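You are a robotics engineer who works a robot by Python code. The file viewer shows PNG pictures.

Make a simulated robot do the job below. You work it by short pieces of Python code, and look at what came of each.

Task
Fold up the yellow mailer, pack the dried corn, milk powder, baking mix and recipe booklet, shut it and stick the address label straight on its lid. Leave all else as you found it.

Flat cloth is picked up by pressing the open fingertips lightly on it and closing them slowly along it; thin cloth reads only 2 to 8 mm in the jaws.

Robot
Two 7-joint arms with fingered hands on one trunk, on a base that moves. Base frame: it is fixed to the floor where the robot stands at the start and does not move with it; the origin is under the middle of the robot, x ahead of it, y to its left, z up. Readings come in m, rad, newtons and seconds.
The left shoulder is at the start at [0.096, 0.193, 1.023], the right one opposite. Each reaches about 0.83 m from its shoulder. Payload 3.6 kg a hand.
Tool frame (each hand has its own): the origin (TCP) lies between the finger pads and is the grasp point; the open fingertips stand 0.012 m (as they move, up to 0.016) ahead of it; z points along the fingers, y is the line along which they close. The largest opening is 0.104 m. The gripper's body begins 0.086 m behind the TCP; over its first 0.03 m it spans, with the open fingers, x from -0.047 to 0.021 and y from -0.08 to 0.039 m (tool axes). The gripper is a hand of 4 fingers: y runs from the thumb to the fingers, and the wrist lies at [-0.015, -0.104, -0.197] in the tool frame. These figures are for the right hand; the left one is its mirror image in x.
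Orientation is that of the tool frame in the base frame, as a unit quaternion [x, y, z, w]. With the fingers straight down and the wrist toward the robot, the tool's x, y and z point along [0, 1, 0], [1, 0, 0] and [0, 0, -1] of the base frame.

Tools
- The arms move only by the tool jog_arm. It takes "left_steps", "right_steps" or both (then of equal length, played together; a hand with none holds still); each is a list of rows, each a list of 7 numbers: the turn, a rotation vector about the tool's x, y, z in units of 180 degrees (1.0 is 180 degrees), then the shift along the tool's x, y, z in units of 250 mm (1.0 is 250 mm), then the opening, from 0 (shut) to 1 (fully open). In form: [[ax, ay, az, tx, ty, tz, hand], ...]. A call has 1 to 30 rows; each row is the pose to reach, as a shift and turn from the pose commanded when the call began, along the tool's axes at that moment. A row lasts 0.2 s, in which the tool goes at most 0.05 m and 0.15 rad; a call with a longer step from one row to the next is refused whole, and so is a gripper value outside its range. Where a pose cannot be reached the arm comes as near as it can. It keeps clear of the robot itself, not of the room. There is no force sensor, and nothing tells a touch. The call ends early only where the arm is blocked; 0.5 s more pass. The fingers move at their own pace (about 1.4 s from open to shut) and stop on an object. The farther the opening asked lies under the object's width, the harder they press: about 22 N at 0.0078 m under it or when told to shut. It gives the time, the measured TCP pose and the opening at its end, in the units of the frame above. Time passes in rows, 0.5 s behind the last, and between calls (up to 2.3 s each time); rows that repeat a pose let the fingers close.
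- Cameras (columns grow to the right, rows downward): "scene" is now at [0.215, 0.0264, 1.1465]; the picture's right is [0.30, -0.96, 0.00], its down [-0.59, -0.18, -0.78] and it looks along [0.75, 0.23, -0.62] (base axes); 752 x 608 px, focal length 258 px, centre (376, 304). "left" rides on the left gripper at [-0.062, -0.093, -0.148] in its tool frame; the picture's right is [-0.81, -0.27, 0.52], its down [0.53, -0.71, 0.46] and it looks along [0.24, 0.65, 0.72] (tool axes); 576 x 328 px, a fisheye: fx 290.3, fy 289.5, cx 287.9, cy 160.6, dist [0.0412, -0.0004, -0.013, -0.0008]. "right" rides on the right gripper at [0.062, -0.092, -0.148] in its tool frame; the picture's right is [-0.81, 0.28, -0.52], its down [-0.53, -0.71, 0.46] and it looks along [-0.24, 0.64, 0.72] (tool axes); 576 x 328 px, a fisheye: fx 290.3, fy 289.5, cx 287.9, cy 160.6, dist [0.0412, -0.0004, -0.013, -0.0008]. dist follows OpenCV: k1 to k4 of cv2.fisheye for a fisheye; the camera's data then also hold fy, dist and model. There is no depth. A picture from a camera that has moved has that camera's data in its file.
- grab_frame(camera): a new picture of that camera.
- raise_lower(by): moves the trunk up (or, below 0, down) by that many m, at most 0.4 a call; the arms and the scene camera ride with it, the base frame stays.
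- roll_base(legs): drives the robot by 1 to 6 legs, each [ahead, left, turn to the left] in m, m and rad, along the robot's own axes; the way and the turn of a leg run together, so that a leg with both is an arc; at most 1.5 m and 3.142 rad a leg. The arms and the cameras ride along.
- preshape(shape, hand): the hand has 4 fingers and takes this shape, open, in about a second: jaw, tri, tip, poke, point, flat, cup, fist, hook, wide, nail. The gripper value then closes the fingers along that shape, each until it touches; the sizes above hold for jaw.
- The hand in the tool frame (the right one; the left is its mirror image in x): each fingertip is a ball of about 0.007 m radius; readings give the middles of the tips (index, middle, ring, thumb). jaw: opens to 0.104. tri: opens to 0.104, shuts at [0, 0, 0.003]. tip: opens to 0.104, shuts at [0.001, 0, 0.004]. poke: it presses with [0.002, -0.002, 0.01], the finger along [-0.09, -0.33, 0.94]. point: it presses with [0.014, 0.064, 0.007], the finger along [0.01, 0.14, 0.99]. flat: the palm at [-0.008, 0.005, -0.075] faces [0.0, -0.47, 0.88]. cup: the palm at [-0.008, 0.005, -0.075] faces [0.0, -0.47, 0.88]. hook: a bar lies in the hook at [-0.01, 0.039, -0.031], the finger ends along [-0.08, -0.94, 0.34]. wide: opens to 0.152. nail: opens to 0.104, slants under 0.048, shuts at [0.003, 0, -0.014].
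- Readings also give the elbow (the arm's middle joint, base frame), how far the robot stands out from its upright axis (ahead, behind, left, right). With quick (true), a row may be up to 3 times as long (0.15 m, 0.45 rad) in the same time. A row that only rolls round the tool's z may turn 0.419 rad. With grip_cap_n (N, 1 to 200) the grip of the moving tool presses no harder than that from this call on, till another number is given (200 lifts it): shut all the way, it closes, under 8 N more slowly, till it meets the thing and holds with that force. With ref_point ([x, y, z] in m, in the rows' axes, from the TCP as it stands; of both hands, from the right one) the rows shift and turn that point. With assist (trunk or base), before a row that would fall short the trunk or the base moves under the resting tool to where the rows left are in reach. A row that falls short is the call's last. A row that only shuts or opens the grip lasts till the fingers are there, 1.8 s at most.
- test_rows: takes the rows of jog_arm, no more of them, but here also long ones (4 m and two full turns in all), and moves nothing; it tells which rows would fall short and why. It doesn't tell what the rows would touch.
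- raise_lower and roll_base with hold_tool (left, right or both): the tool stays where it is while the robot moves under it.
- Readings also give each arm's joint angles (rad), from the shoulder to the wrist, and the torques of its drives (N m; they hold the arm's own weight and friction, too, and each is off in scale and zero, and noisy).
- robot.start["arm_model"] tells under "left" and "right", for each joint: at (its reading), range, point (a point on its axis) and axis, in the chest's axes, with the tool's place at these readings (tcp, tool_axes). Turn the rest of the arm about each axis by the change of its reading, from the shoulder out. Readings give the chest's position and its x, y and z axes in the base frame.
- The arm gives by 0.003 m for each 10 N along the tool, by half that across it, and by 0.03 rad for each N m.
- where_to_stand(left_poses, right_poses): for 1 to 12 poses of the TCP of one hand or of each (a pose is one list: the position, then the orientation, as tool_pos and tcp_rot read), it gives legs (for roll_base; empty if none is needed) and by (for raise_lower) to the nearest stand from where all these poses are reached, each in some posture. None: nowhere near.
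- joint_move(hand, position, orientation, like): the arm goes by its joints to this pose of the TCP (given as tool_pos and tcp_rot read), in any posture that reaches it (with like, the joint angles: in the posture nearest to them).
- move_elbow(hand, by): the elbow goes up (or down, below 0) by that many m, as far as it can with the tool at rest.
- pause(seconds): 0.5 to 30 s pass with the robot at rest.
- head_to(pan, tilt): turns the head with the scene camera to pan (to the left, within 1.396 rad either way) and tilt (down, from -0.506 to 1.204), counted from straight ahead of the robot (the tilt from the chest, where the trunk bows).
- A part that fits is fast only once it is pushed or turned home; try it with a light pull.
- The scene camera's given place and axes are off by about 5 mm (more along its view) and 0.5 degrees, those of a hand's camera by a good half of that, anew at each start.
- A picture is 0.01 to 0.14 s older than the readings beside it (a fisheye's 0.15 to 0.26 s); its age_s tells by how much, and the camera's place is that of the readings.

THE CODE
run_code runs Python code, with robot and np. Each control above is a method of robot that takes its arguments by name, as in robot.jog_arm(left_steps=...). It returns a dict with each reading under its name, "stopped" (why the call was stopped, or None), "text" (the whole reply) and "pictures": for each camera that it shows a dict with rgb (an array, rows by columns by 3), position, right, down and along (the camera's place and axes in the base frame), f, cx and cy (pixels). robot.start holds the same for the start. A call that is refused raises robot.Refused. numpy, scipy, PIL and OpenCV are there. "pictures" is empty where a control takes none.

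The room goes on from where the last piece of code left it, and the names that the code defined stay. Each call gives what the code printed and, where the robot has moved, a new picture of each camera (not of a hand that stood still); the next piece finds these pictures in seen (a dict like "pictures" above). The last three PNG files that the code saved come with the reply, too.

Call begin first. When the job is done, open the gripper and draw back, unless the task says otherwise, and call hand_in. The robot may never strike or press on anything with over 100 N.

Request:
begin()

```text
The code runs in /workdir/runs/start0.
clock: 0.0
left_tool_pos: [0.5239, 0.2143, 0.9588]
left_tcp_rot: [0.707, 0.707, -0.002, -0.001]
left_width: 0.1035
left_shape: jaw
left_fingertips: [[-0.0056, 0.0582, 0.0038], [0.0107, 0.06, 0.0045], [0.0281, 0.0586, 0.0001], [0.0002, -0.059, 0.002]]
left_joint angles: [1.768, 0.766, -0.483, 2.091, 0.997, -2.011, 0.778]
left_joint torques: [13.82, 1.52, 5.11, -0.08, -0.28, 0.5, -0.05]
left_elbow: [0.3185, 0.399, 0.9465]
right_tool_pos: [0.5061, -0.1769, 0.9879]
right_tcp_rot: [0.707, 0.707, 0.0, -0.001]
right_width: 0.1036
right_shape: jaw
right_fingertips: [[0.0067, 0.0581, 0.0039], [-0.0107, 0.059, 0.0043], [-0.0283, 0.0593, -0.0004], [0.0006, -0.0586, 0.0025]]
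right_joint angles: [2.039, 0.803, -0.749, 2.112, -1.974, 1.963, -2.145]
right_joint torques: [11.49, 1.64, 4.75, -3.65, -0.56, -0.18, 0.02]
right_elbow: [0.3255, -0.4039, 1.005]
trunk travel left (down, up): [-0.25, 0.286]
robot x, y, heading: [0.0004, 0.003, 0.0]
stands out: [0.6, 0.292, 0.477, 0.479]
chest position: [0.0798, 0.0002, 1.035]
chest axes: [[0.8012, 0.0, -0.5984], [0.0, 1.0, 0.0], [0.5984, 0.0, 0.8012]]
head pan, tilt: [0.3, 0.668]
at 0 s; pictures: scene, right, left
```

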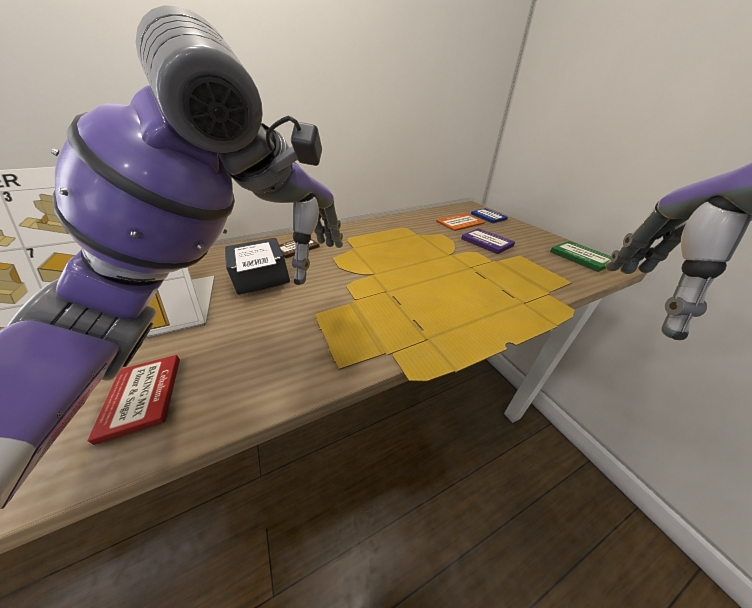

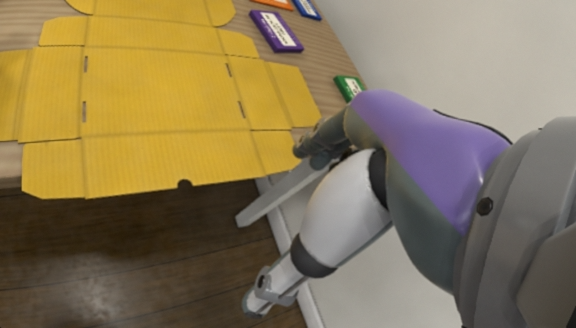

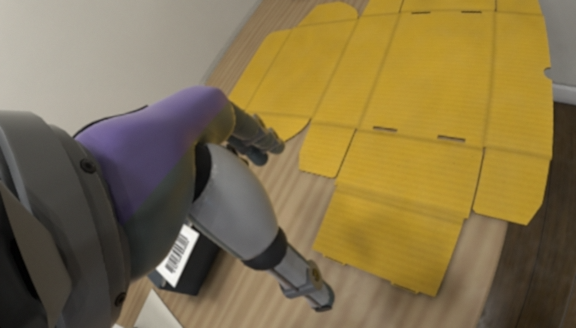

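```python
import numpy as np, cv2, json
from PIL import Image
from scipy.spatial.transform import Rotation as R
print(robot.start.keys())
for k,v in robot.start.items():
    if k not in('pictures','text'): print(k,v)
for k,p in robot.start['pictures'].items():
    print(k,{a:b for a,b in p.items() if a!='rgb'})
print([m for m in dir(robot) if not m.startswith('_')])
```

```text
dict_keys(['stopped', 'text', 'clock', 'left_tool_pos', 'left_tcp_rot', 'left_width', 'left_shape', 'left_fingertips', 'left_joint angles', 'left_joint torques', 'left_elbow', 'right_tool_pos', 'right_tcp_rot', 'right_width', 'right_shape', 'right_fingertips', 'right_joint angles', 'right_joint torques', 'right_elbow', 'trunk travel left (down, up)', 'robot x, y, heading', 'stands out', 'chest position', 'chest axes', 'head pan, tilt', 'pictures', 'arm_model'])
stopped None
clock 0.0
left_tool_pos [0.5239, 0.2143, 0.9588]
left_tcp_rot [0.707, 0.707, -0.002, -0.001]
left_width 0.1035
left_shape jaw
left_fingertips [[-0.0056, 0.0582, 0.0038], [0.0107, 0.06, 0.0045], [0.0281, 0.0586, 0.0001], [0.0002, -0.059, 0.002]]
left_joint angles [1.768, 0.766, -0.483, 2.091, 0.997, -2.011, 0.778]
left_joint torques [13.82, 1.52, 5.11, -0.08, -0.28, 0.5, -0.05]
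left_elbow [0.3185, 0.399, 0.9465]
right_tool_pos [0.5061, -0.1769, 0.9879]
right_tcp_rot [0.707, 0.707, 0.0, -0.001]
right_width 0.1036
right_shape jaw
right_fingertips [[0.0067, 0.0581, 0.0039], [-0.0107, 0.059, 0.0043], [-0.0283, 0.0593, -0.0004], [0.0006, -0.0586, 0.0025]]
right_joint angles [2.039, 0.803, -0.749, 2.112, -1.974, 1.963, -2.145]
right_joint torques [11.49, 1.64, 4.75, -3.65, -0.56, -0.18, 0.02]
right_elbow [0.3255, -0.4039, 1.005]
trunk travel left (down, up) [-0.25, 0.286]
robot x, y, heading [0.0004, 0.003, 0.0]
stands out [0.6, 0.292, 0.477, 0.479]
chest position [0.0798, 0.0002, 1.035]
chest axes [[0.8012, 0.0, -0.5984], [0.0, 1.0, 0.0], [0.5984, 0.0, 0.8012]]
head pan, tilt [0.3, 0.668]
arm_model {'left': {'at': [1.76767, 0.76707, -0.48293, 2.09125, 0.99606, -2.0101, 0.77842], 'range': [[-1.15192, 2.96706], [-0.40143, 2.56563], [-2.56563, 2.56563], [0.03491, 2.51327], [-2.86234, 2.86234], [-2.00713, 2.00713], [-3.00197, 3.00197]], 'point': [[0.02, 0.1246, 0.0], [0.02, 0.1926, 0.0], [0.0861, 0.2576, 0.0132], [0.2445, 0.3994, 0.0711], [0.2435, 0.3536, 0.1562], [0.199, 0.2292, 0.3008], [0.2518, 0.2292, 0.2853]], 'axis': [[0.0, -1.0, 0.0], [-0.1955, 0.0, 0.9807], [-0.7061, -0.694, -0.1408], [0.6936, -0.6376, -0.3352], [0.2271, 0.6352, -0.7382], [-0.1968, -0.7125, -0.6735], [-0.9598, -0.0002, 0.2806]], 'slides': [False, False, False, False, False, False, False], 'tcp': [0.4006, 0.2142, 0.2051], 'tool_axes': [[-0.0004, 1.0, -0.0006], [0.8017, 0.0006, 0.5977], [0.5977, -0.0002, -0.8017]]}, 'right': {'at': [2.03802, 0.80372, -0.74892, 2.11185, -1.97379, 1.96315, -2.14518], 'range': [[-1.15192, 2.96706], [-0.40143, 2.56563], [-2.56563, 2.56563], [0.03491, 2.51327], [-2.86234, 2.86234], [-2.00713, 2.00713], [-3.00197, 3.00197]], 'point': [[0.02, -0.1246, 0.0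], [0.02, -0.1926, 0.0], [0.078, -0.26, 0.0293], [0.2165, -0.4034, 0.123], [0.2127, -0.3428, 0.1982], [0.1683, -0.1909, 0.3136], [0.2211, -0.1909, 0.2982]], 'axis': [[0.0, -1.0, 0.0], [0.4504, 0.0, -0.8928], [0.6197, -0.7199, 0.3126], [-0.7774, -0.5083, 0.3704], [-0.2267, 0.7758, 0.5888], [-0.2347, 0.5432, -0.8061], [0.9601, -0.0001, -0.2796]], 'slides': [False, False, False, False, False, False, False], 'tcp': [0.37, -0.1759, 0.218], 'tool_axes': [[0.0, 1.0, -0.0001], [0.8011, 0.0, 0.5985], [0.5985, -0.0001, -0.8011]]}}
scene {'position': array([0.215 , 0.0264, 1.1465]), 'right': array([ 0.2963, -0.9551,  0.    ]), 'down': array([-0.5923, -0.1838, -0.7845]), 'along': array([ 0.7492,  0.2324, -0.6202]), 'f': 257.5, 'cx': 376.0, 'cy': 304.0, 'age_s': 0.02}
right {'position': array([ 0.4156, -0.1134,  1.1361]), 'right': array([ 0.2751, -0.8104,  0.5172]), 'down': array([-0.7126, -0.533 , -0.4562]), 'along': array([ 0.6454, -0.2431, -0.7242]), 'f': 290.3, 'cx': 287.9, 'cy': 160.6, 'fy': 289.5, 'dist': array([ 0.0412, -0.0004, -0.013 , -0.0008]), 'model': 'fisheye', 'age_s': 0.231}
left {'position': array([0.4315, 0.1528, 1.1071]), 'right': array([-0.2748, -0.8107, -0.517 ]), 'down': array([-0.7148,  0.5318, -0.4541]), 'along': array([ 0.6431,  0.2449, -0.7256]), 'f': 290.3, 'cx': 287.9, 'cy': 160.6, 'fy': 289.5, 'dist': array([ 0.0412, -0.0004, -0.013 , -0.0008]), 'model': 'fisheye', 'age_s': 0.188}
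['Refused', 'start']
at 0 s; pictures: none, as the robot has not moved
```

```python
S={'r':robot.start}
def upd(r):
    if 'left_tool_pos' in r: S['r']=r
    if r.get('stopped'): print('STOPPED',r['stopped'])
    return r
def ray(p,u,v):
    if p.get('model')=='fisheye':
        K=np.array([[p['f'],0,p['cx']],[0,p['fy'],p['cy']],[0,0,1.]])
        xy=cv2.fisheye.undistortPoints(np.array([[[u,v]]],float),K,np.array(p['dist'],float))[0,0]
    else: xy=[(u-p['cx'])/p['f'],(v-p['cy'])/p['f']]
    d=p['right']*xy[0]+p['down']*xy[1]+p['along']
    return np.array(p['position']),d/np.linalg.norm(d)
def onz(p,u,v,z):
    o,d=ray(p,u,v); return o+d*(z-o[2])/d[2]
def proj(p,P):
    P=np.atleast_2d(np.array(P,float))-p['position']
    c=np.stack([P@p['right'],P@p['down'],P@p['along']],1)
    if p.get('model')=='fisheye':
        r=np.hypot(c[:,0],c[:,1])+1e-12; th=np.arctan2(r,c[:,2]); k=p['dist']
        td=th*(1+k[0]*th**2+k[1]*th**4+k[2]*th**6+k[3]*th**8)
        return np.stack([p['cx']+p['f']*td*c[:,0]/r,p['cy']+p['fy']*td*c[:,1]/r],1)
    return np.stack([p['cx']+p['f']*c[:,0]/c[:,2],p['cy']+p['f']*c[:,1]/c[:,2]],1)
def tri(*obs):
    A=np.zeros((3,3));b=np.zeros(3);rs=[]
    for p,u,v in obs:
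        o,d=ray(p,u,v);M=np.eye(3)-np.outer(d,d);A+=M;b+=M@o;rs.append((o,M))
    X=np.linalg.solve(A,b)
    return X,[round(float(np.linalg.norm(M@(X-o))),4) for o,M in rs]
def crop(p,x0,y0,x1,y1,s=3,name='c.png',pts=None):
    im=p['rgb'] if isinstance(p,dict) else p
    im=cv2.resize(np.ascontiguousarray(im[y0:y1,x0:x1]),None,fx=s,fy=s,interpolation=cv2.INTER_CUBIC)
    if pts is not None:
        for q in proj(p,pts):
            cv2.circle(im,(int((q[0]+.5-x0)*s),int((q[1]+.5-y0)*s)),3,(255,0,0),-1)
    Image.fromarray(im).save(name)
def grab(c): return robot.grab_frame(camera=c)['pictures'][c]
np.set_printoptions(precision=4,suppress=True,linewidth=150)
P0=robot.start['pictures']
r=upd(robot.head_to(pan=0.9,tilt=0.5)); print(r['text'])
```

```text
clock: 1.4
left_tool_pos: [0.5239, 0.2143, 0.9588]
left_tcp_rot: [0.707, 0.707, -0.002, -0.001]
left_width: 0.1035
left_shape: jaw
left_fingertips: [[-0.0056, 0.0582, 0.0038], [0.0107, 0.06, 0.0045], [0.0281, 0.0586, 0.0001], [0.0002, -0.059, 0.002]]
left_joint angles: [1.768, 0.766, -0.483, 2.091, 0.997, -2.011, 0.778]
left_joint torques: [13.81, 1.42, 5.12, -0.06, -0.26, 0.49, -0.03]
left_elbow: [0.3185, 0.399, 0.9465]
right_tool_pos: [0.5061, -0.1769, 0.9879]
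right_tcp_rot: [0.707, 0.707, 0.0, -0.001]
right_width: 0.1036
right_shape: jaw
right_fingertips: [[0.0067, 0.0581, 0.0039], [-0.0107, 0.059, 0.0043], [-0.0283, 0.0593, -0.0004], [0.0006, -0.0586, 0.0025]]
right_joint angles: [2.039, 0.803, -0.749, 2.112, -1.974, 1.963, -2.145]
right_joint torques: [11.61, 1.92, 4.85, -3.22, -0.6, -0.2, 0.03]
right_elbow: [0.3255, -0.4039, 1.005]
trunk travel left (down, up): [-0.25, 0.286]
robot x, y, heading: [0.0004, 0.003, 0.0]
stands out: [0.6, 0.292, 0.477, 0.479]
chest position: [0.0798, 0.0002, 1.035]
chest axes: [[0.8012, 0.0, -0.5984], [0.0, 1.0, 0.0], [0.5984, 0.0, 0.8012]]
head pan, tilt: [0.901, 0.497]
at 1 s; pictures: scene
```

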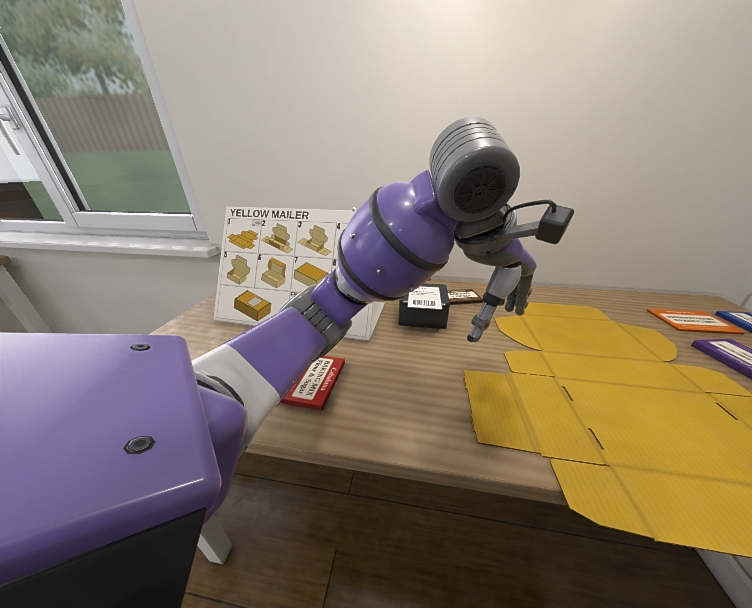

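```python
P1=seen['scene']
crop(P0['scene'],300,190,640,400,4,'a.png')
crop(P0['right'],0,0,380,220,3,'b.png')
crop(P0['left'],220,0,576,310,3,'c.png')
```

```text
at 1 s; pictures: a.png, b.png, c.png
```

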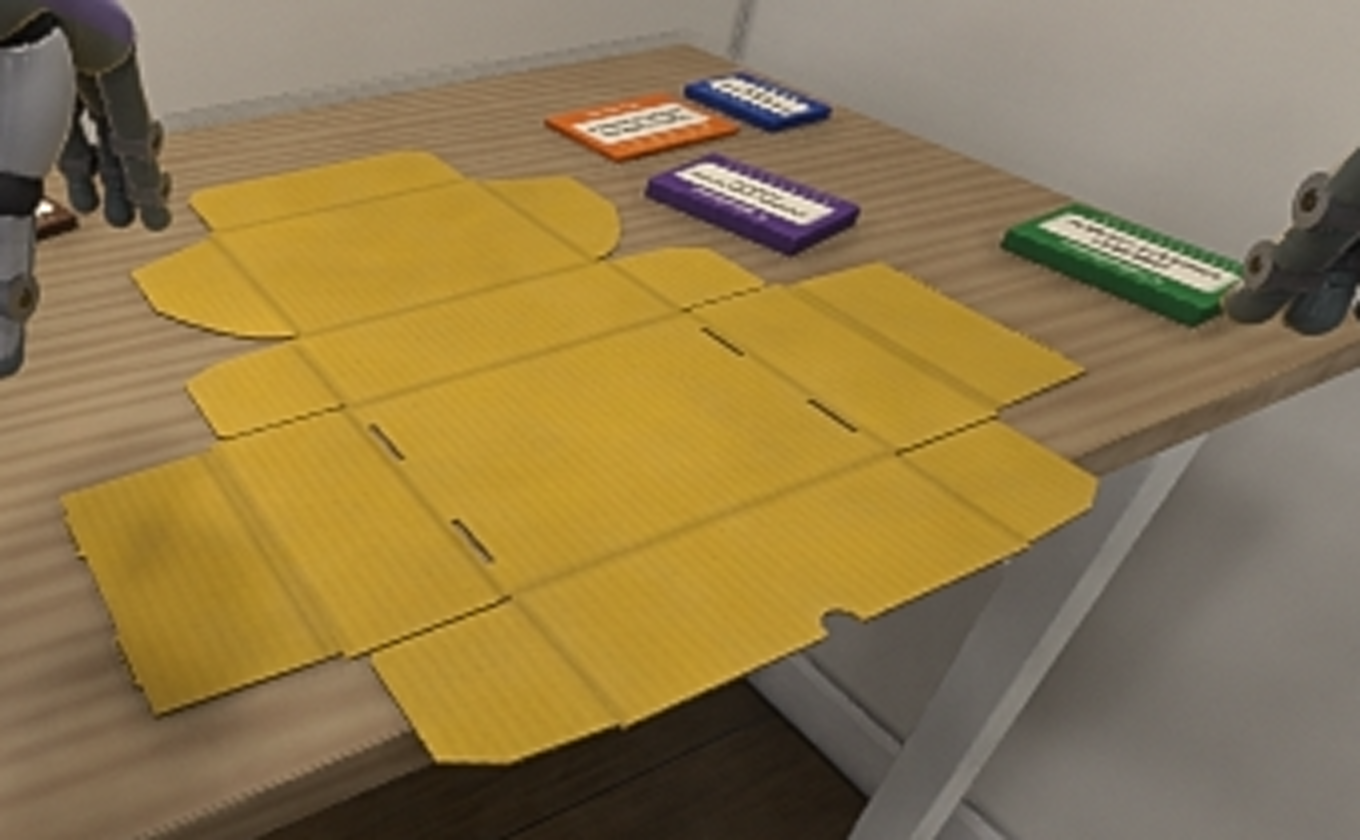

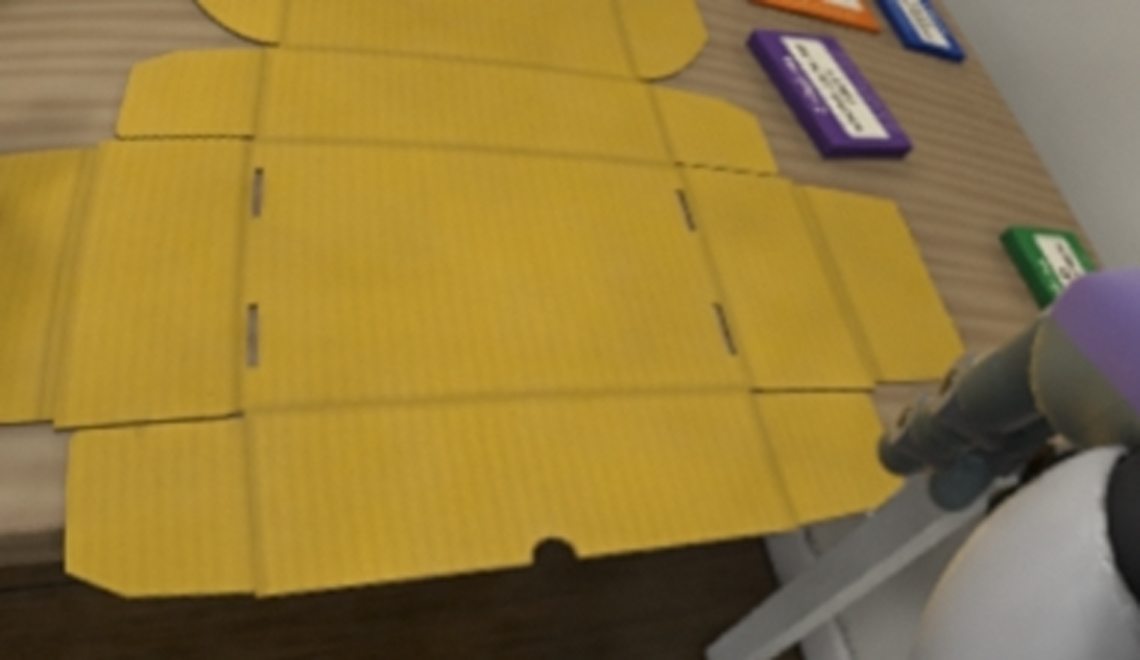

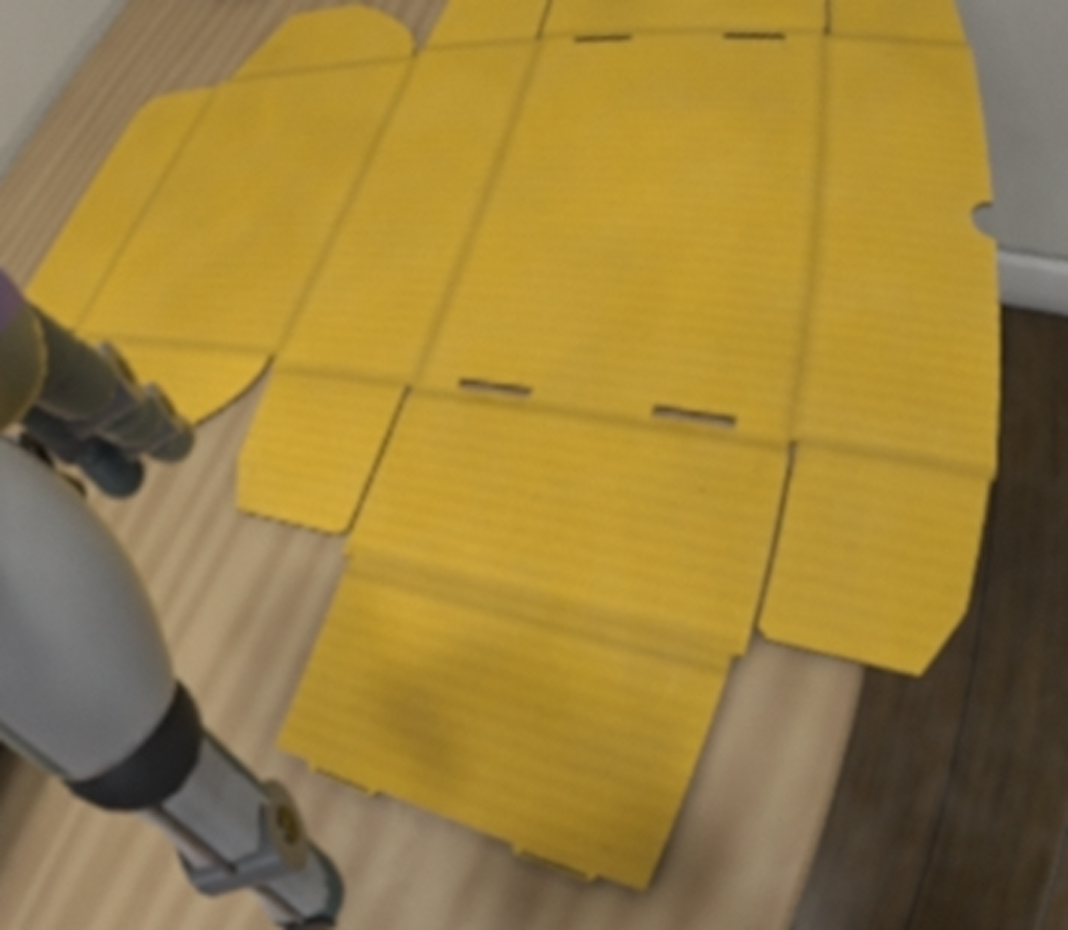

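```python
def cc(x,y,x0,y0,s): return (x0+(x+.5)/s-.5,y0+(y+.5)/s-.5)
sc=lambda x,y:(P0['scene'],*cc(x,y,300,190,4))
rr=lambda x,y:(P0['right'],*cc(x,y,0,0,3))
ll=lambda x,y:(P0['left'],*cc(x,y,220,0,3))
for n,o in {'FL':[sc(511,598),rr(243,414),ll(793,442)],'BL':[sc(343,406),rr(252,138),ll(410,387)],'FR':[sc(897,454),rr(752,390),ll(828,35)],'BR':[sc(684,311),rr(676,163),ll(541,38)],
 'slotLn':[sc(473,541),rr(253,335),ll(694,415)],'slotLf':[sc(386,442),rr(258,192),ll(495,386)],'slotRn':[sc(833,416),rr(725,329),ll(754,36)],'slotRf':[sc(723,341),rr(686,210),ll(603,38)]}.items():
    print(n,*tri(*o),tri(*o[1:])[0])
```

```text
FL [0.5612 0.0351 0.7992] [0.0012, 0.0011, 0.0009] [0.5614 0.0356 0.7977]
BL [0.6859 0.149  0.7982] [0.0018, 0.0018, 0.0001] [0.6867 0.1489 0.7961]
FR [ 0.7286 -0.1493  0.7994] [0.0024, 0.0014, 0.0016] [ 0.7299 -0.15    0.7963]
BR [ 0.8517 -0.0366  0.8004] [0.0022, 0.0016, 0.0009] [ 0.8533 -0.0371  0.7979]
slotLn [0.5947 0.0586 0.7987] [0.0012, 0.0013, 0.0009] [0.595  0.0591 0.7971]
slotLf [0.6596 0.1174 0.7988] [0.0013, 0.0015, 0.0003] [0.6601 0.1175 0.7971]
slotRn [ 0.7567 -0.1197  0.7989] [0.0024, 0.0021, 0.0011] [ 0.7582 -0.1204  0.7959]
slotRf [ 0.8209 -0.0607  0.7998] [0.0024, 0.0021, 0.0009] [ 0.8227 -0.0613  0.7968]
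at 1 s; pictures: none, as the robot has not moved
```

```python
def ortho(p,z,c,ang,half,res=0.001,name=None,grid=0.05):
    # picture: up = direction ang, right = ang-90deg
    ex=np.array([np.cos(ang),np.sin(ang),0]); ey=np.array([-np.sin(ang),np.cos(ang),0])
    hx,hy=half
    a=np.arange(hx,-hx,-res); b=np.arange(hy,-hy,-res)
    A,B=np.meshgrid(a,b,indexing='ij')
    P=np.array([c[0],c[1],z])+A[...,None]*ex+B[...,None]*ey
    q=proj(p,P.reshape(-1,3)).reshape(len(a),len(b),2).astype(np.float32)
    bad=((P-p['position'])@p['along'])<0.01
    q[bad]=-10
    im=cv2.remap(p['rgb'],q[...,0],q[...,1],cv2.INTER_CUBIC)
    if grid:
        ov=im.copy()
        for g in np.arange(-np.floor(hx/grid)*grid,hx,grid):
            y=int(round((hx-g)/res)); cv2.line(ov,(0,y),(im.shape[1],y),(0,255,255),1)
        for g in np.arange(-np.floor(hy/grid)*grid,hy,grid):
            x=int(round((hy-g)/res)); cv2.line(ov,(x,0),(x,im.shape[0]),(0,255,255),1)
        im=cv2.addWeighted(im,.75,ov,.25,0)
        for g in np.arange(-np.floor(hx/grid)*grid,hx,grid):
            y=int(round((hx-g)/res)); cv2.putText(im,'%.2f'%g,(2,y-2),0,.4,(255,255,255),1)
        for g in np.arange(-np.floor(hy/grid)*grid,hy,grid):
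            x=int(round((hy-g)/res)); cv2.putText(im,'%.2f'%g,(x+2,12),0,.4,(255,255,255),1)
    if name: Image.fromarray(im).save(name)
    return im
C0=np.array([0.7075,-0.0005]); A0=np.radians(42.4)
ortho(P0['scene'],0.797,C0,A0,(.6,.9),0.0013,'a.png',.1)
ortho(P1,0.797,C0,A0,(.6,1.0),0.0014,'b.png',.1)
ortho(P0['left'],0.797,C0,A0,(.45,.4),0.0008,'c.png');
```

```text
at 1 s; pictures: a.png, b.png, c.png
```

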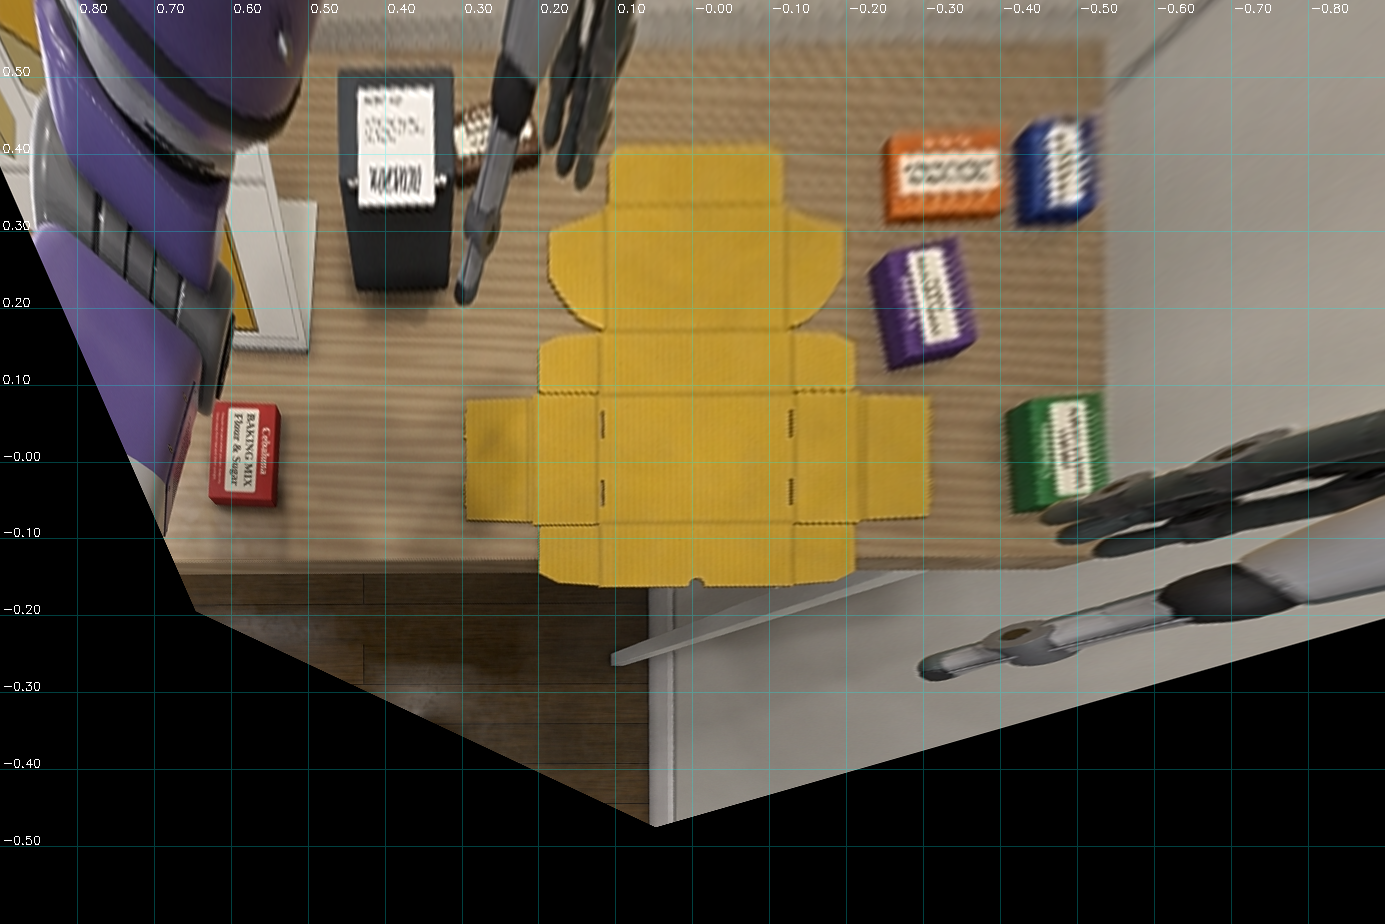

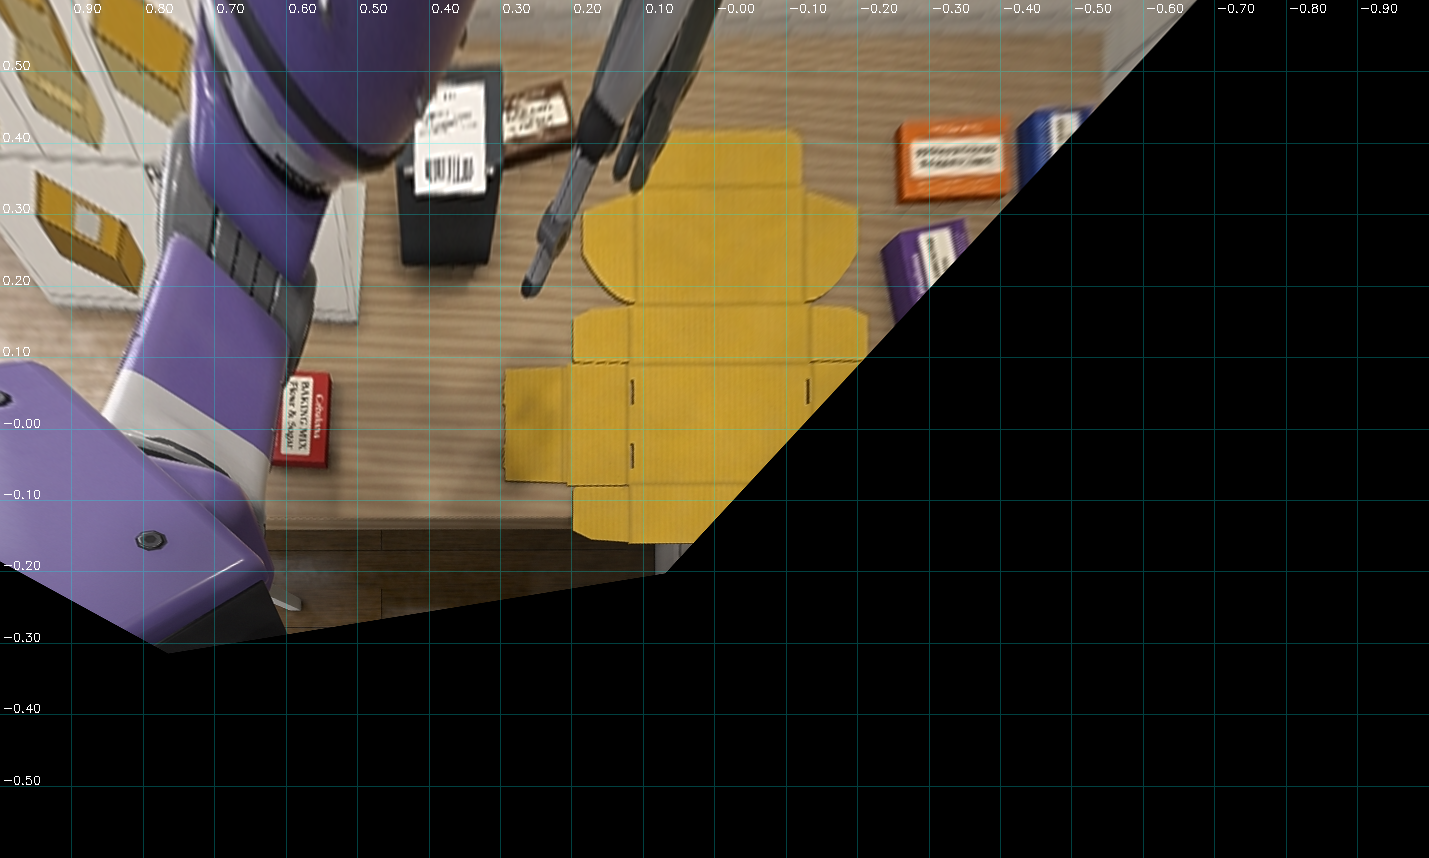

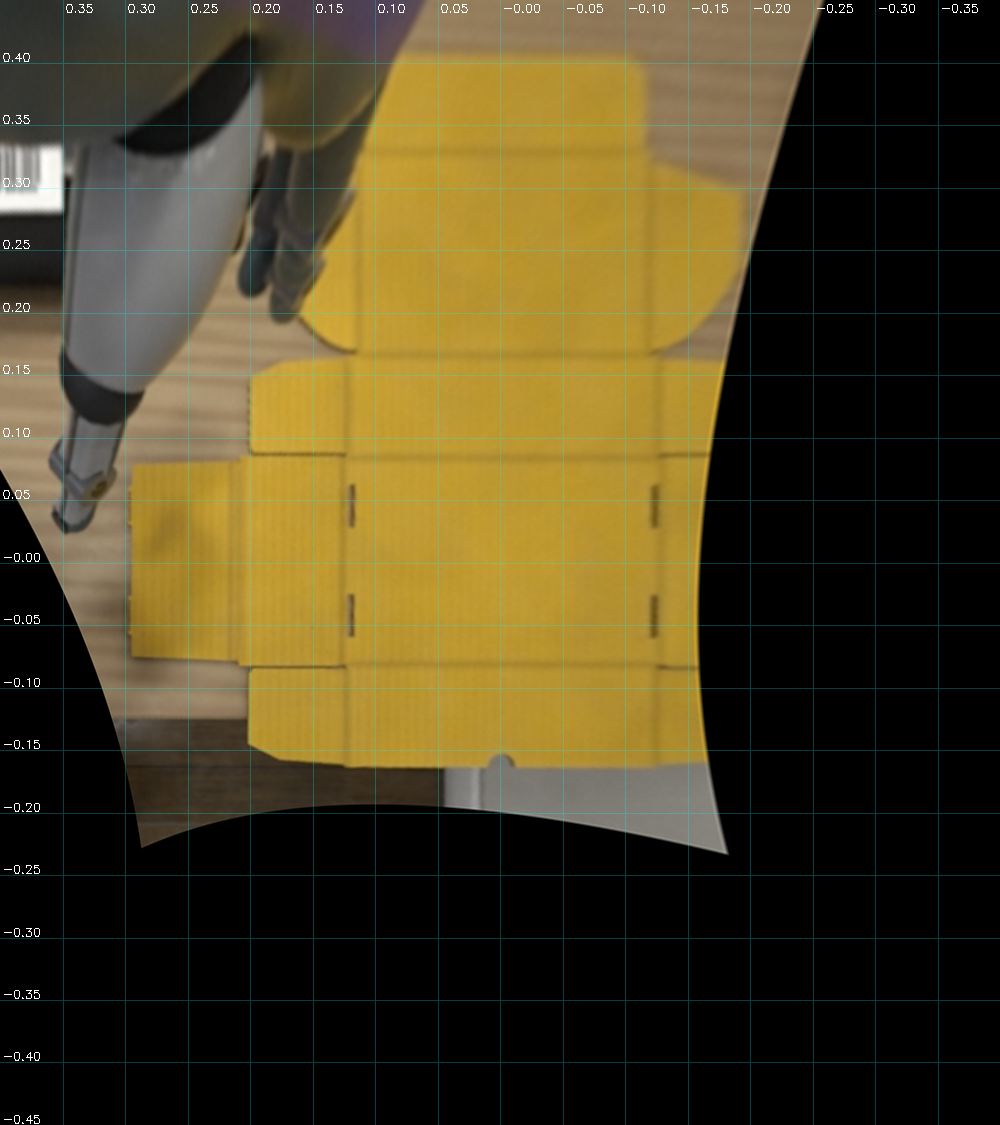

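```python
from scipy.spatial.transform import Slerp
RT=R.from_euler('z',A0); OT=np.array([C0[0],C0[1],0.795])   # table frame: X away, Y left, Z above the top
def T2B(p): return OT+RT.apply(np.array(p,float))
def B2T(p): return RT.inv().apply(np.array(p,float)-OT)
def meas(h):
    r=S['r']; return B2T(r[h+'_tool_pos']), RT.inv()*R.from_quat(r[h+'_tcp_rot'])
CMD={}
def sync(hs=('left','right')):
    for h in hs:
        p,q=meas(h); g=CMD[h][2] if h in CMD else 1.0
        CMD[h]=(p,q,g)
def basepose():
    x,y,a=S['r']['robot x, y, heading']; return B2T([x,y,0])[:2], a-A0
def st():
    r=S['r']
    for h in('left','right'):
        p,q=meas(h); M=q.as_matrix()
        print(h[0].upper(),'p',p,'err',(p-CMD[h][0]).round(4),'%.1fdeg'%np.degrees((q*CMD[h][1].inv()).magnitude()),'y',M[:,1].round(2),'z',M[:,2].round(2),'w',r[h+'_width'],'elb',B2T(r[h+'_elbow']).round(2),'j',np.round(r[h+'_joint angles'],2))
    print('base',basepose(),'trunk',r['trunk travel left (down, up)'],'t',r['clock'])
sync()
r=upd(robot.roll_base(legs=[[0,0,A0]])); sync(); st()
r=upd(robot.head_to(pan=0.1,tilt=0.5))
```

```text
L p [0.0013 0.6931 0.1632] err [0. 0. 0.] 0.0deg y [ 1.    0.01 -0.  ] z [-0.  0. -1.] w 0.1035 elb [-0.2   0.88  0.15] j [ 1.77  0.77 -0.48  2.09  1.   -2.01  0.78]
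R p [-0.0149  0.3033  0.1924] err [0. 0. 0.] 0.0deg y [1. 0. 0.] z [ 0.  0. -1.] w 0.1036 elb [-0.19  0.08  0.21] j [ 2.04  0.8  -0.75  2.11 -1.97  1.96 -2.14]
base (array([-0.5215,  0.4738]), np.float64(0.003980397154404236)) trunk [-0.25, 0.286] t 3.9
at 5 s; pictures: scene, right, left
```

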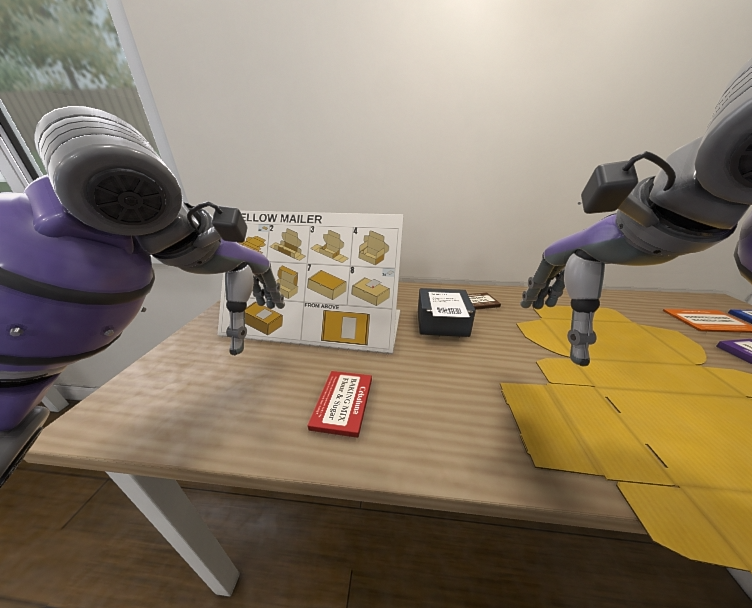

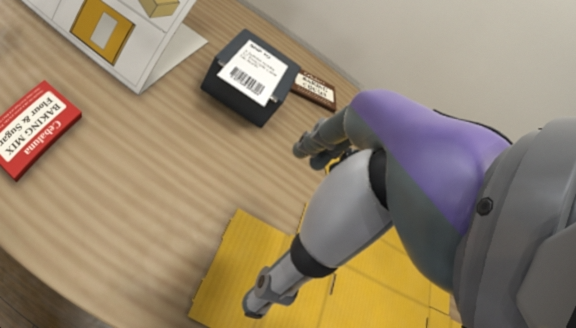

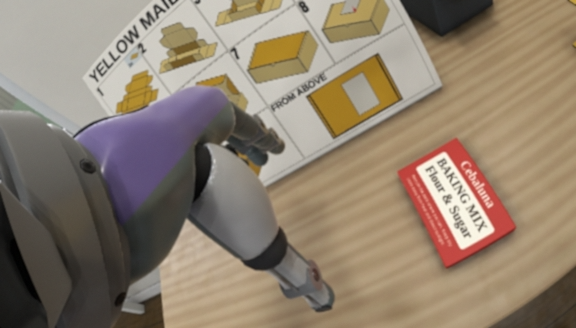

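```python
def ori(z,y):
    z=np.array(z,float);z/=np.linalg.norm(z);y=np.array(y,float);y=y-z*(y@z);y/=np.linalg.norm(y)
    return R.from_matrix(np.stack([np.cross(y,z),y,z],1))
DOWN=ori([0,0,-1],[1,0,0])
def rot(ax,deg): return R.from_rotvec(np.radians(deg)*np.array({'x':[1,0,0],'y':[0,1,0],'z':[0,0,1]}[ax],float))
def _fill(prev,w):
    w=tuple(w)+(None,)*(3-len(w))
    return (prev[0] if w[0] is None else np.array(w[0],float), prev[1] if w[1] is None else w[1], prev[2] if w[2] is None else w[2])
def plan(L,Rr,v,wv):
    hs={k:x for k,x in(('left',L),('right',Rr)) if x is not None}
    n=max(len(x) for x in hs.values()); cur={h:CMD[h] for h in hs}; out={h:[] for h in hs}
    for i in range(n):
        nx={h:(_fill(cur[h],hs[h][i]) if i<len(hs[h]) else cur[h]) for h in hs}
        k=max(max(np.linalg.norm(nx[h][0]-cur[h][0])/v,(nx[h][1]*cur[h][1].inv()).magnitude()/wv) for h in hs)
        k=max(1,int(np.ceil(k-1e-6)))
        for h in hs:
            dv=(nx[h][1]*cur[h][1].inv()).as_rotvec()
            for j in range(1,k+1):
                t=j/k; out[h].append((cur[h][0]*(1-t)+nx[h][0]*t,R.from_rotvec(dv*t)*cur[h][1],cur[h][2]*(1-t)+nx[h][2]*t))
        cur=nx
    return out
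def rows(h,ps):
    p0,q0,_=CMD[h]
    return [[*map(float,(q0.inv()*q).as_rotvec()/np.pi),*map(float,q0.inv().apply(p-p0)/.25),float(np.clip(g,0,1))] for p,q,g in ps]
LOG=[]
def go(L=None,Rr=None,v=0.03,wv=0.12,show=True,**kw):
    out=plan(L,Rr,v,wv); n=len(next(iter(out.values()))); i=0
    while i<n:
        m=min(30,n-i)
        while m>1 and any((out[h][i+j][1]*CMD[h][1].inv()).magnitude()>2.9 for h in out for j in range(m)): m-=1
        r=upd(robot.jog_arm(**{h+'_steps':rows(h,out[h][i:i+m]) for h in out},**kw)); LOG.append(r['text'])
        if r.get('stopped'):
            print(r['text'][:600])
            for h in out: CMD[h]=(*meas(h),out[h][i+m-1][2])
            st(); return False
        for h in out: CMD[h]=out[h][i+m-1]
        i+=m
    if show: st()
    return True
def test(L=None,Rr=None,v=0.3,wv=0.6):
    out=plan(L,Rr,v,wv)
    r=robot.test_rows(**{h+'_steps':rows(h,out[h]) for h in out}); print(r['text']); return r
def camT(p):
    d=dict(p); d['position']=B2T(p['position'])
    for k in('right','down','along'): d[k]=RT.inv().apply(p[k])
    return d
def view(p,target,fov=50,n=900,up=(0,0,1),name='v.png',asp=0.75):
    # undistorted upright view of table-frame camera p toward target
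    a=np.array(target,float)-p['position'];a/=np.linalg.norm(a); rt=np.cross(a,up);rt/=np.linalg.norm(rt);dn=np.cross(a,rt)
    f=n/2/np.tan(np.radians(fov/2)); m=int(n*asp)
    U,V=np.meshgrid((np.arange(n)-n/2)/f,(np.arange(m)-m/2)/f)
    D=a+U[...,None]*rt+V[...,None]*dn
    q=proj(p,(p['position']+D).reshape(-1,3)).reshape(m,n,2).astype(np.float32)
    im=cv2.remap(p['rgb'],q[...,0],q[...,1],cv2.INTER_CUBIC)
    if name: Image.fromarray(im).save(name)
    return dict(rgb=im,position=p['position'],right=rt,down=dn,along=a,f=f,cx=n/2,cy=m/2)
def G(c): return camT(grab(c))
s_=camT(seen['scene']); l_=camT(seen['left']); r_=camT(seen['right'])
print(tri((s_,393,353),(l_,442,87),(r_,141,92)))
print(onz(s_,219,336,0))
o,d=ray(s_,403,214); print(o,d)
print(l_['position'],l_['along'])
```

```text
(array([0.1488, 0.4988, 0.001 ]), [0.0024, 0.0023, 0.0014])
[0.1718 0.9198 0.    ]
[-0.2983  0.4877  0.3672] [ 0.987   0.0033 -0.1607]
[-0.0905  0.6327  0.3121] [ 0.6438  0.248  -0.7239]
at 5 s; pictures: none, as the robot has not moved
```

```python
go(L=[(None,None,0.0),([0.07,0.83,0.19],rot('y',-22)*DOWN,0.0)])
p=G('left'); view(p,[0.2,0.70,0.14],90,1200,name='a.png');
```

```text
L p [0.069  0.8306 0.1914] err [-0.001   0.0006  0.0014] 0.2deg y [0.93 0.   0.38] z [ 0.38 -0.   -0.93] w 0.0 elb [-0.31  0.96  0.16] j [ 1.51  1.16 -0.31  1.96  1.   -1.31  0.49]
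R p [-0.0148  0.3035  0.1924] err [0.0001 0.0002 0.    ] 0.0deg y [1. 0. 0.] z [ 0.  0. -1.] w 0.1036 elb [-0.19  0.08  0.21] j [ 2.04  0.8  -0.75  2.11 -1.97  1.96 -2.14]
base (array([-0.5215,  0.4738]), np.float64(0.005980397154404238)) trunk [-0.25, 0.286] t 10.8
at 11 s; pictures: scene, left, a.png
```

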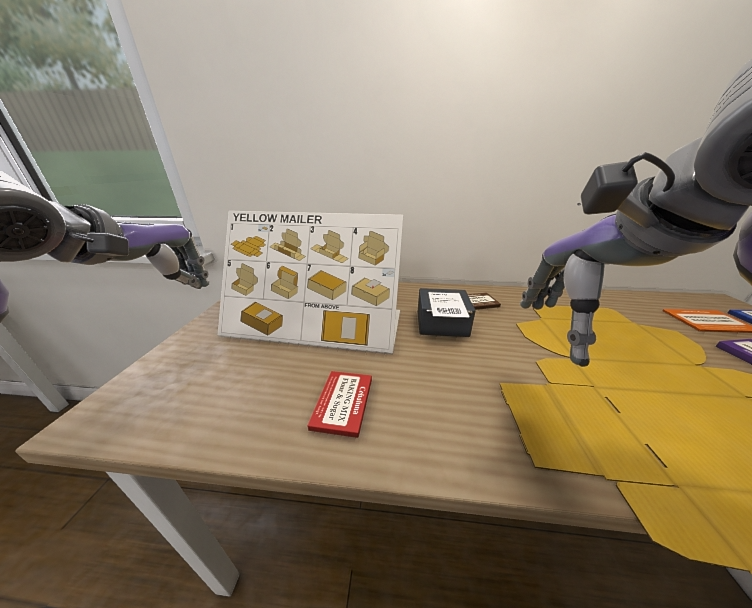

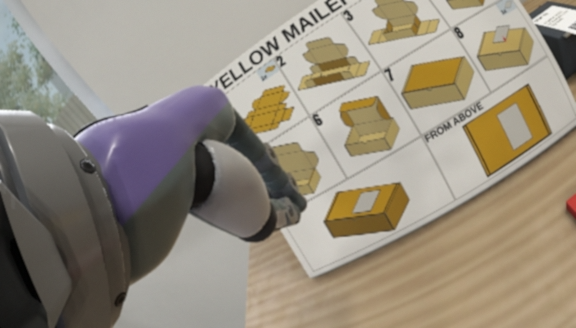

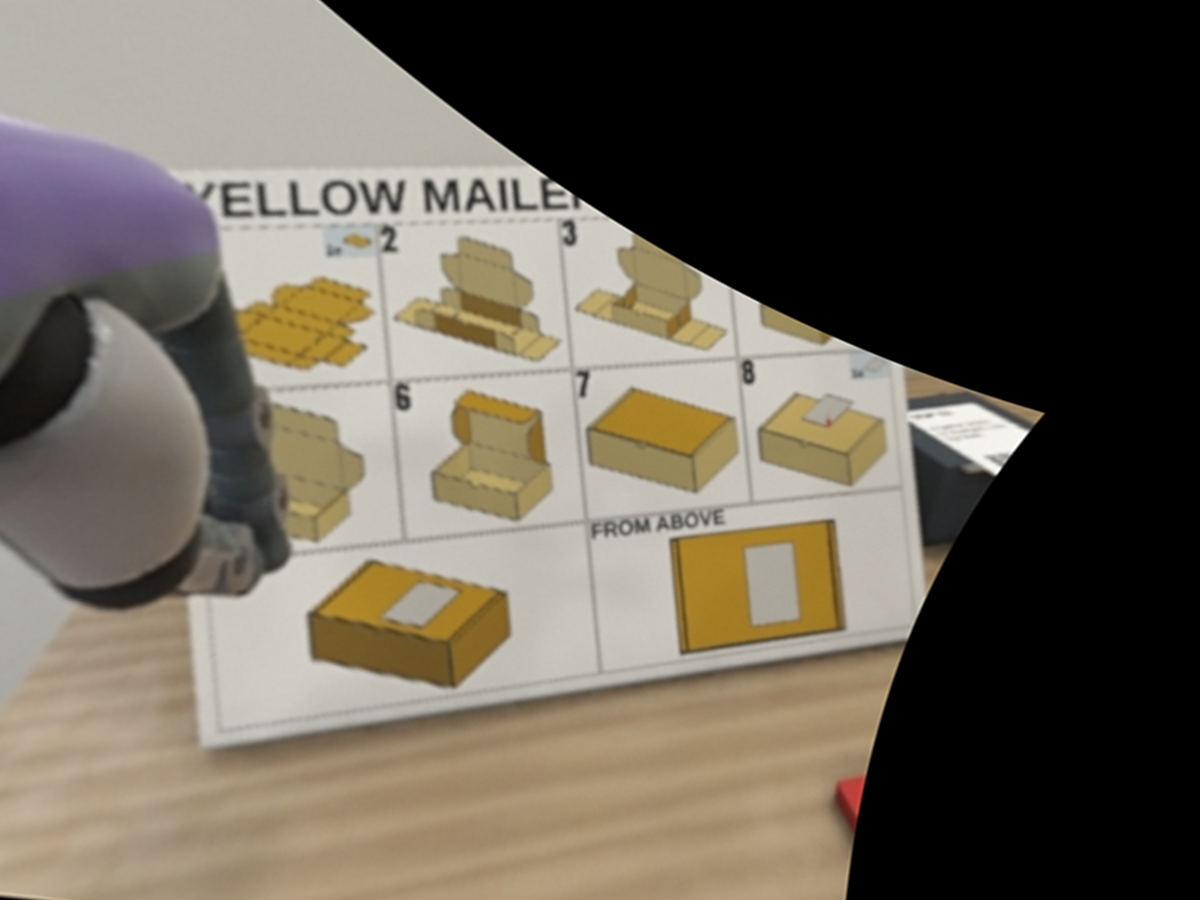

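```python
go(L=[([0.09,0.80,0.255],rot('z',-15)*rot('y',-40)*DOWN,0.0)])
p=G('left'); view(p,[0.2,0.68,0.17],80,1400,name='a.png');
```

```text
L p [0.0886 0.8018 0.2571] err [-0.0014  0.0018  0.0021] 0.4deg y [ 0.74 -0.2   0.65] z [ 0.62 -0.16 -0.76] w 0.0 elb [-0.31  0.95  0.15] j [ 1.44  1.14 -0.17  1.92  1.16 -0.97  0.24]
R p [-0.0148  0.3036  0.1924] err [0.0001 0.0004 0.    ] 0.0deg y [1. 0. 0.] z [ 0.  0. -1.] w 0.1036 elb [-0.19  0.08  0.21] j [ 2.04  0.8  -0.75  2.11 -1.97  1.96 -2.14]
base (array([-0.5215,  0.4738]), np.float64(0.005980397154404238)) trunk [-0.25, 0.286] t 12.0
at 12 s; pictures: scene, left, a.png
```

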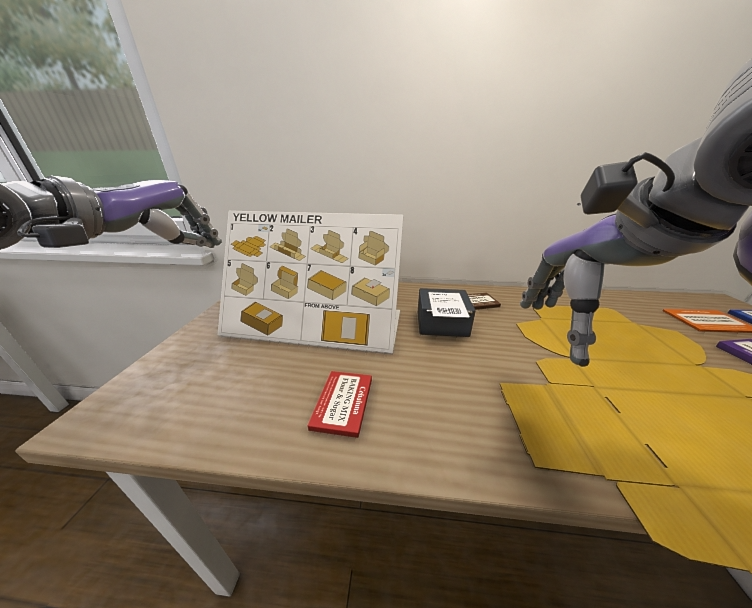

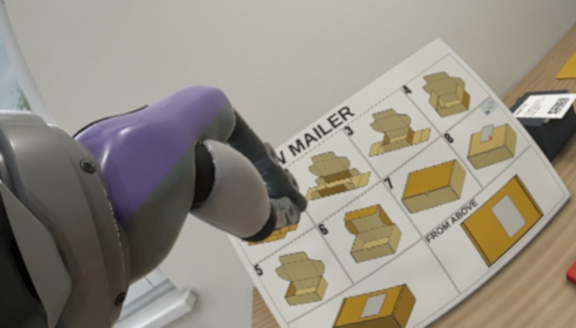

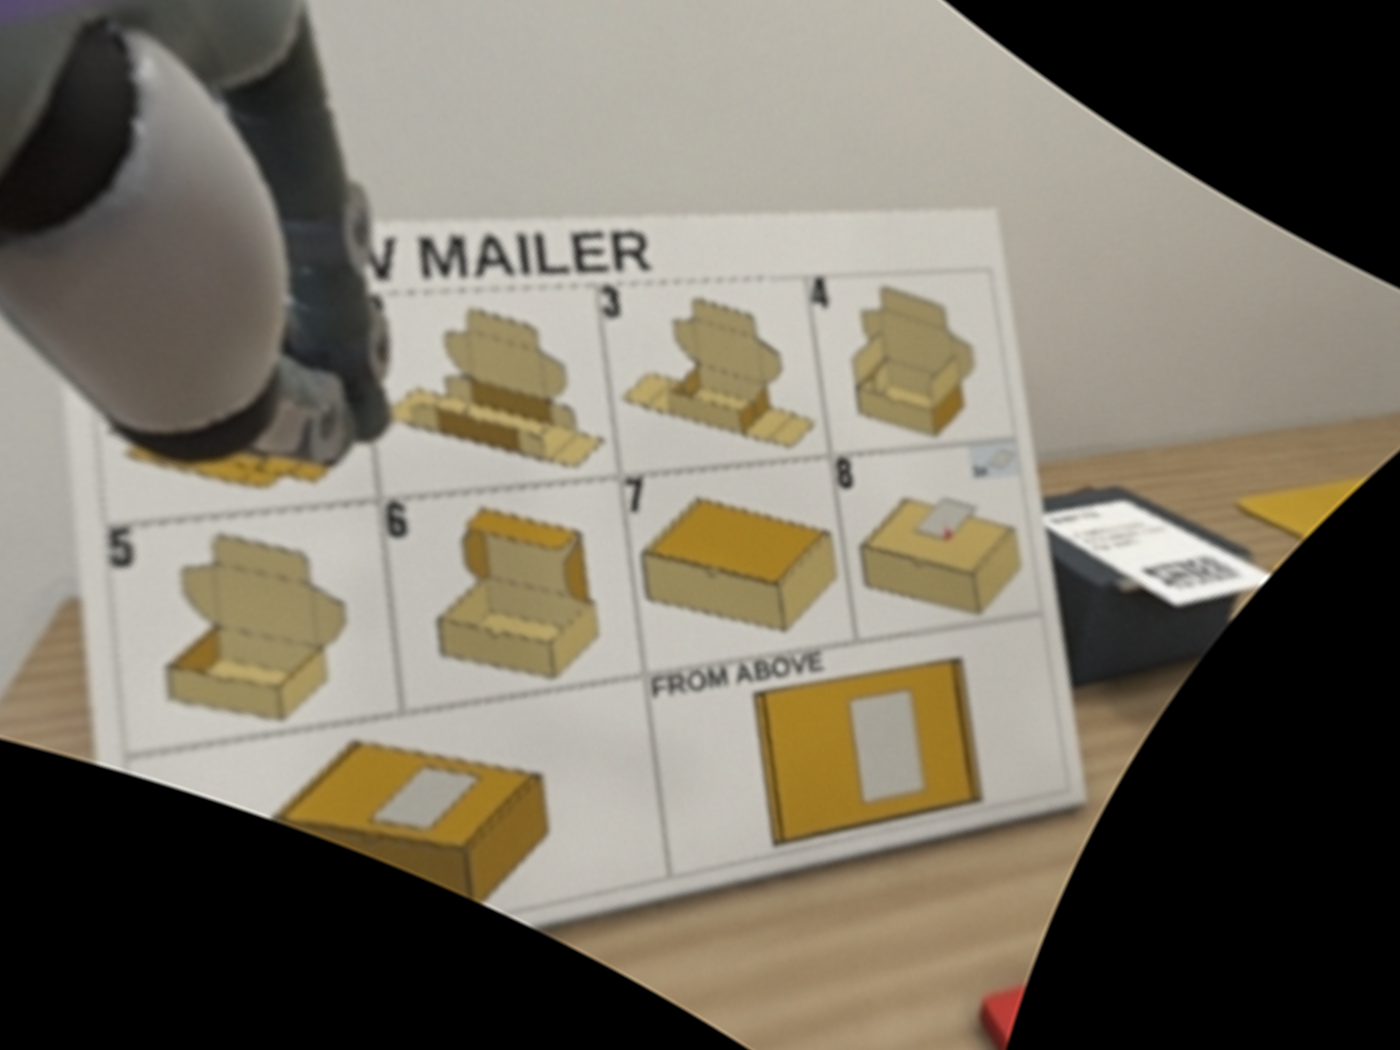

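```python
PC=p
vv=view(p,[0.2,0.68,0.17],80,1400,name=None)
src=np.float32([[755,691],[962,658],[981,800],[774,846]]); dst=np.float32([[100,100],[100+254*3,100],[100+254*3,100+168*3],[100,100+168*3]])
H=cv2.getPerspectiveTransform(src,dst)
Image.fromarray(cv2.warpPerspective(vv['rgb'],H,(960,700))).save('a.png')
print((cv2.perspectiveTransform(np.float32([[[850,700],[912,691],[925,791],[864,803]]]),H)[0]-100)/3-[127,84])
go(L=[([-0.02,0.72,0.22],DOWN,0.0)],Rr=[([0.12,0.30,0.20],DOWN,0.0)])
p=G('right'); view(p,[0.28,0.35,0.05],60,1000,name='b.png');
```

```text
[[-19.4471 -57.1799]
 [ 57.4926 -55.4776]
 [ 57.379   60.0714]
 [-18.4296  58.9783]]
L p [-0.0213  0.7217  0.2207] err [-0.0013  0.0017  0.0007] 0.2deg y [1. 0. 0.] z [ 0. -0. -1.] w 0.0 elb [-0.24  0.92  0.22] j [ 2.04  0.97 -0.66  2.05  1.26 -1.92  0.83]
R p [0.1199 0.3023 0.1987] err [-0.0001  0.0023 -0.0013] 0.4deg y [ 1.    0.01 -0.  ] z [-0.  0. -1.] w 0.0139 elb [-0.16  0.11  0.25] j [ 2.22  0.66 -1.04  1.54 -2.06  1.65 -2.42]
base (array([-0.5215,  0.4738]), np.float64(0.005980397154404238)) trunk [-0.25, 0.286] t 13.9
at 14 s; pictures: scene, right, left, a.png, b.png
```

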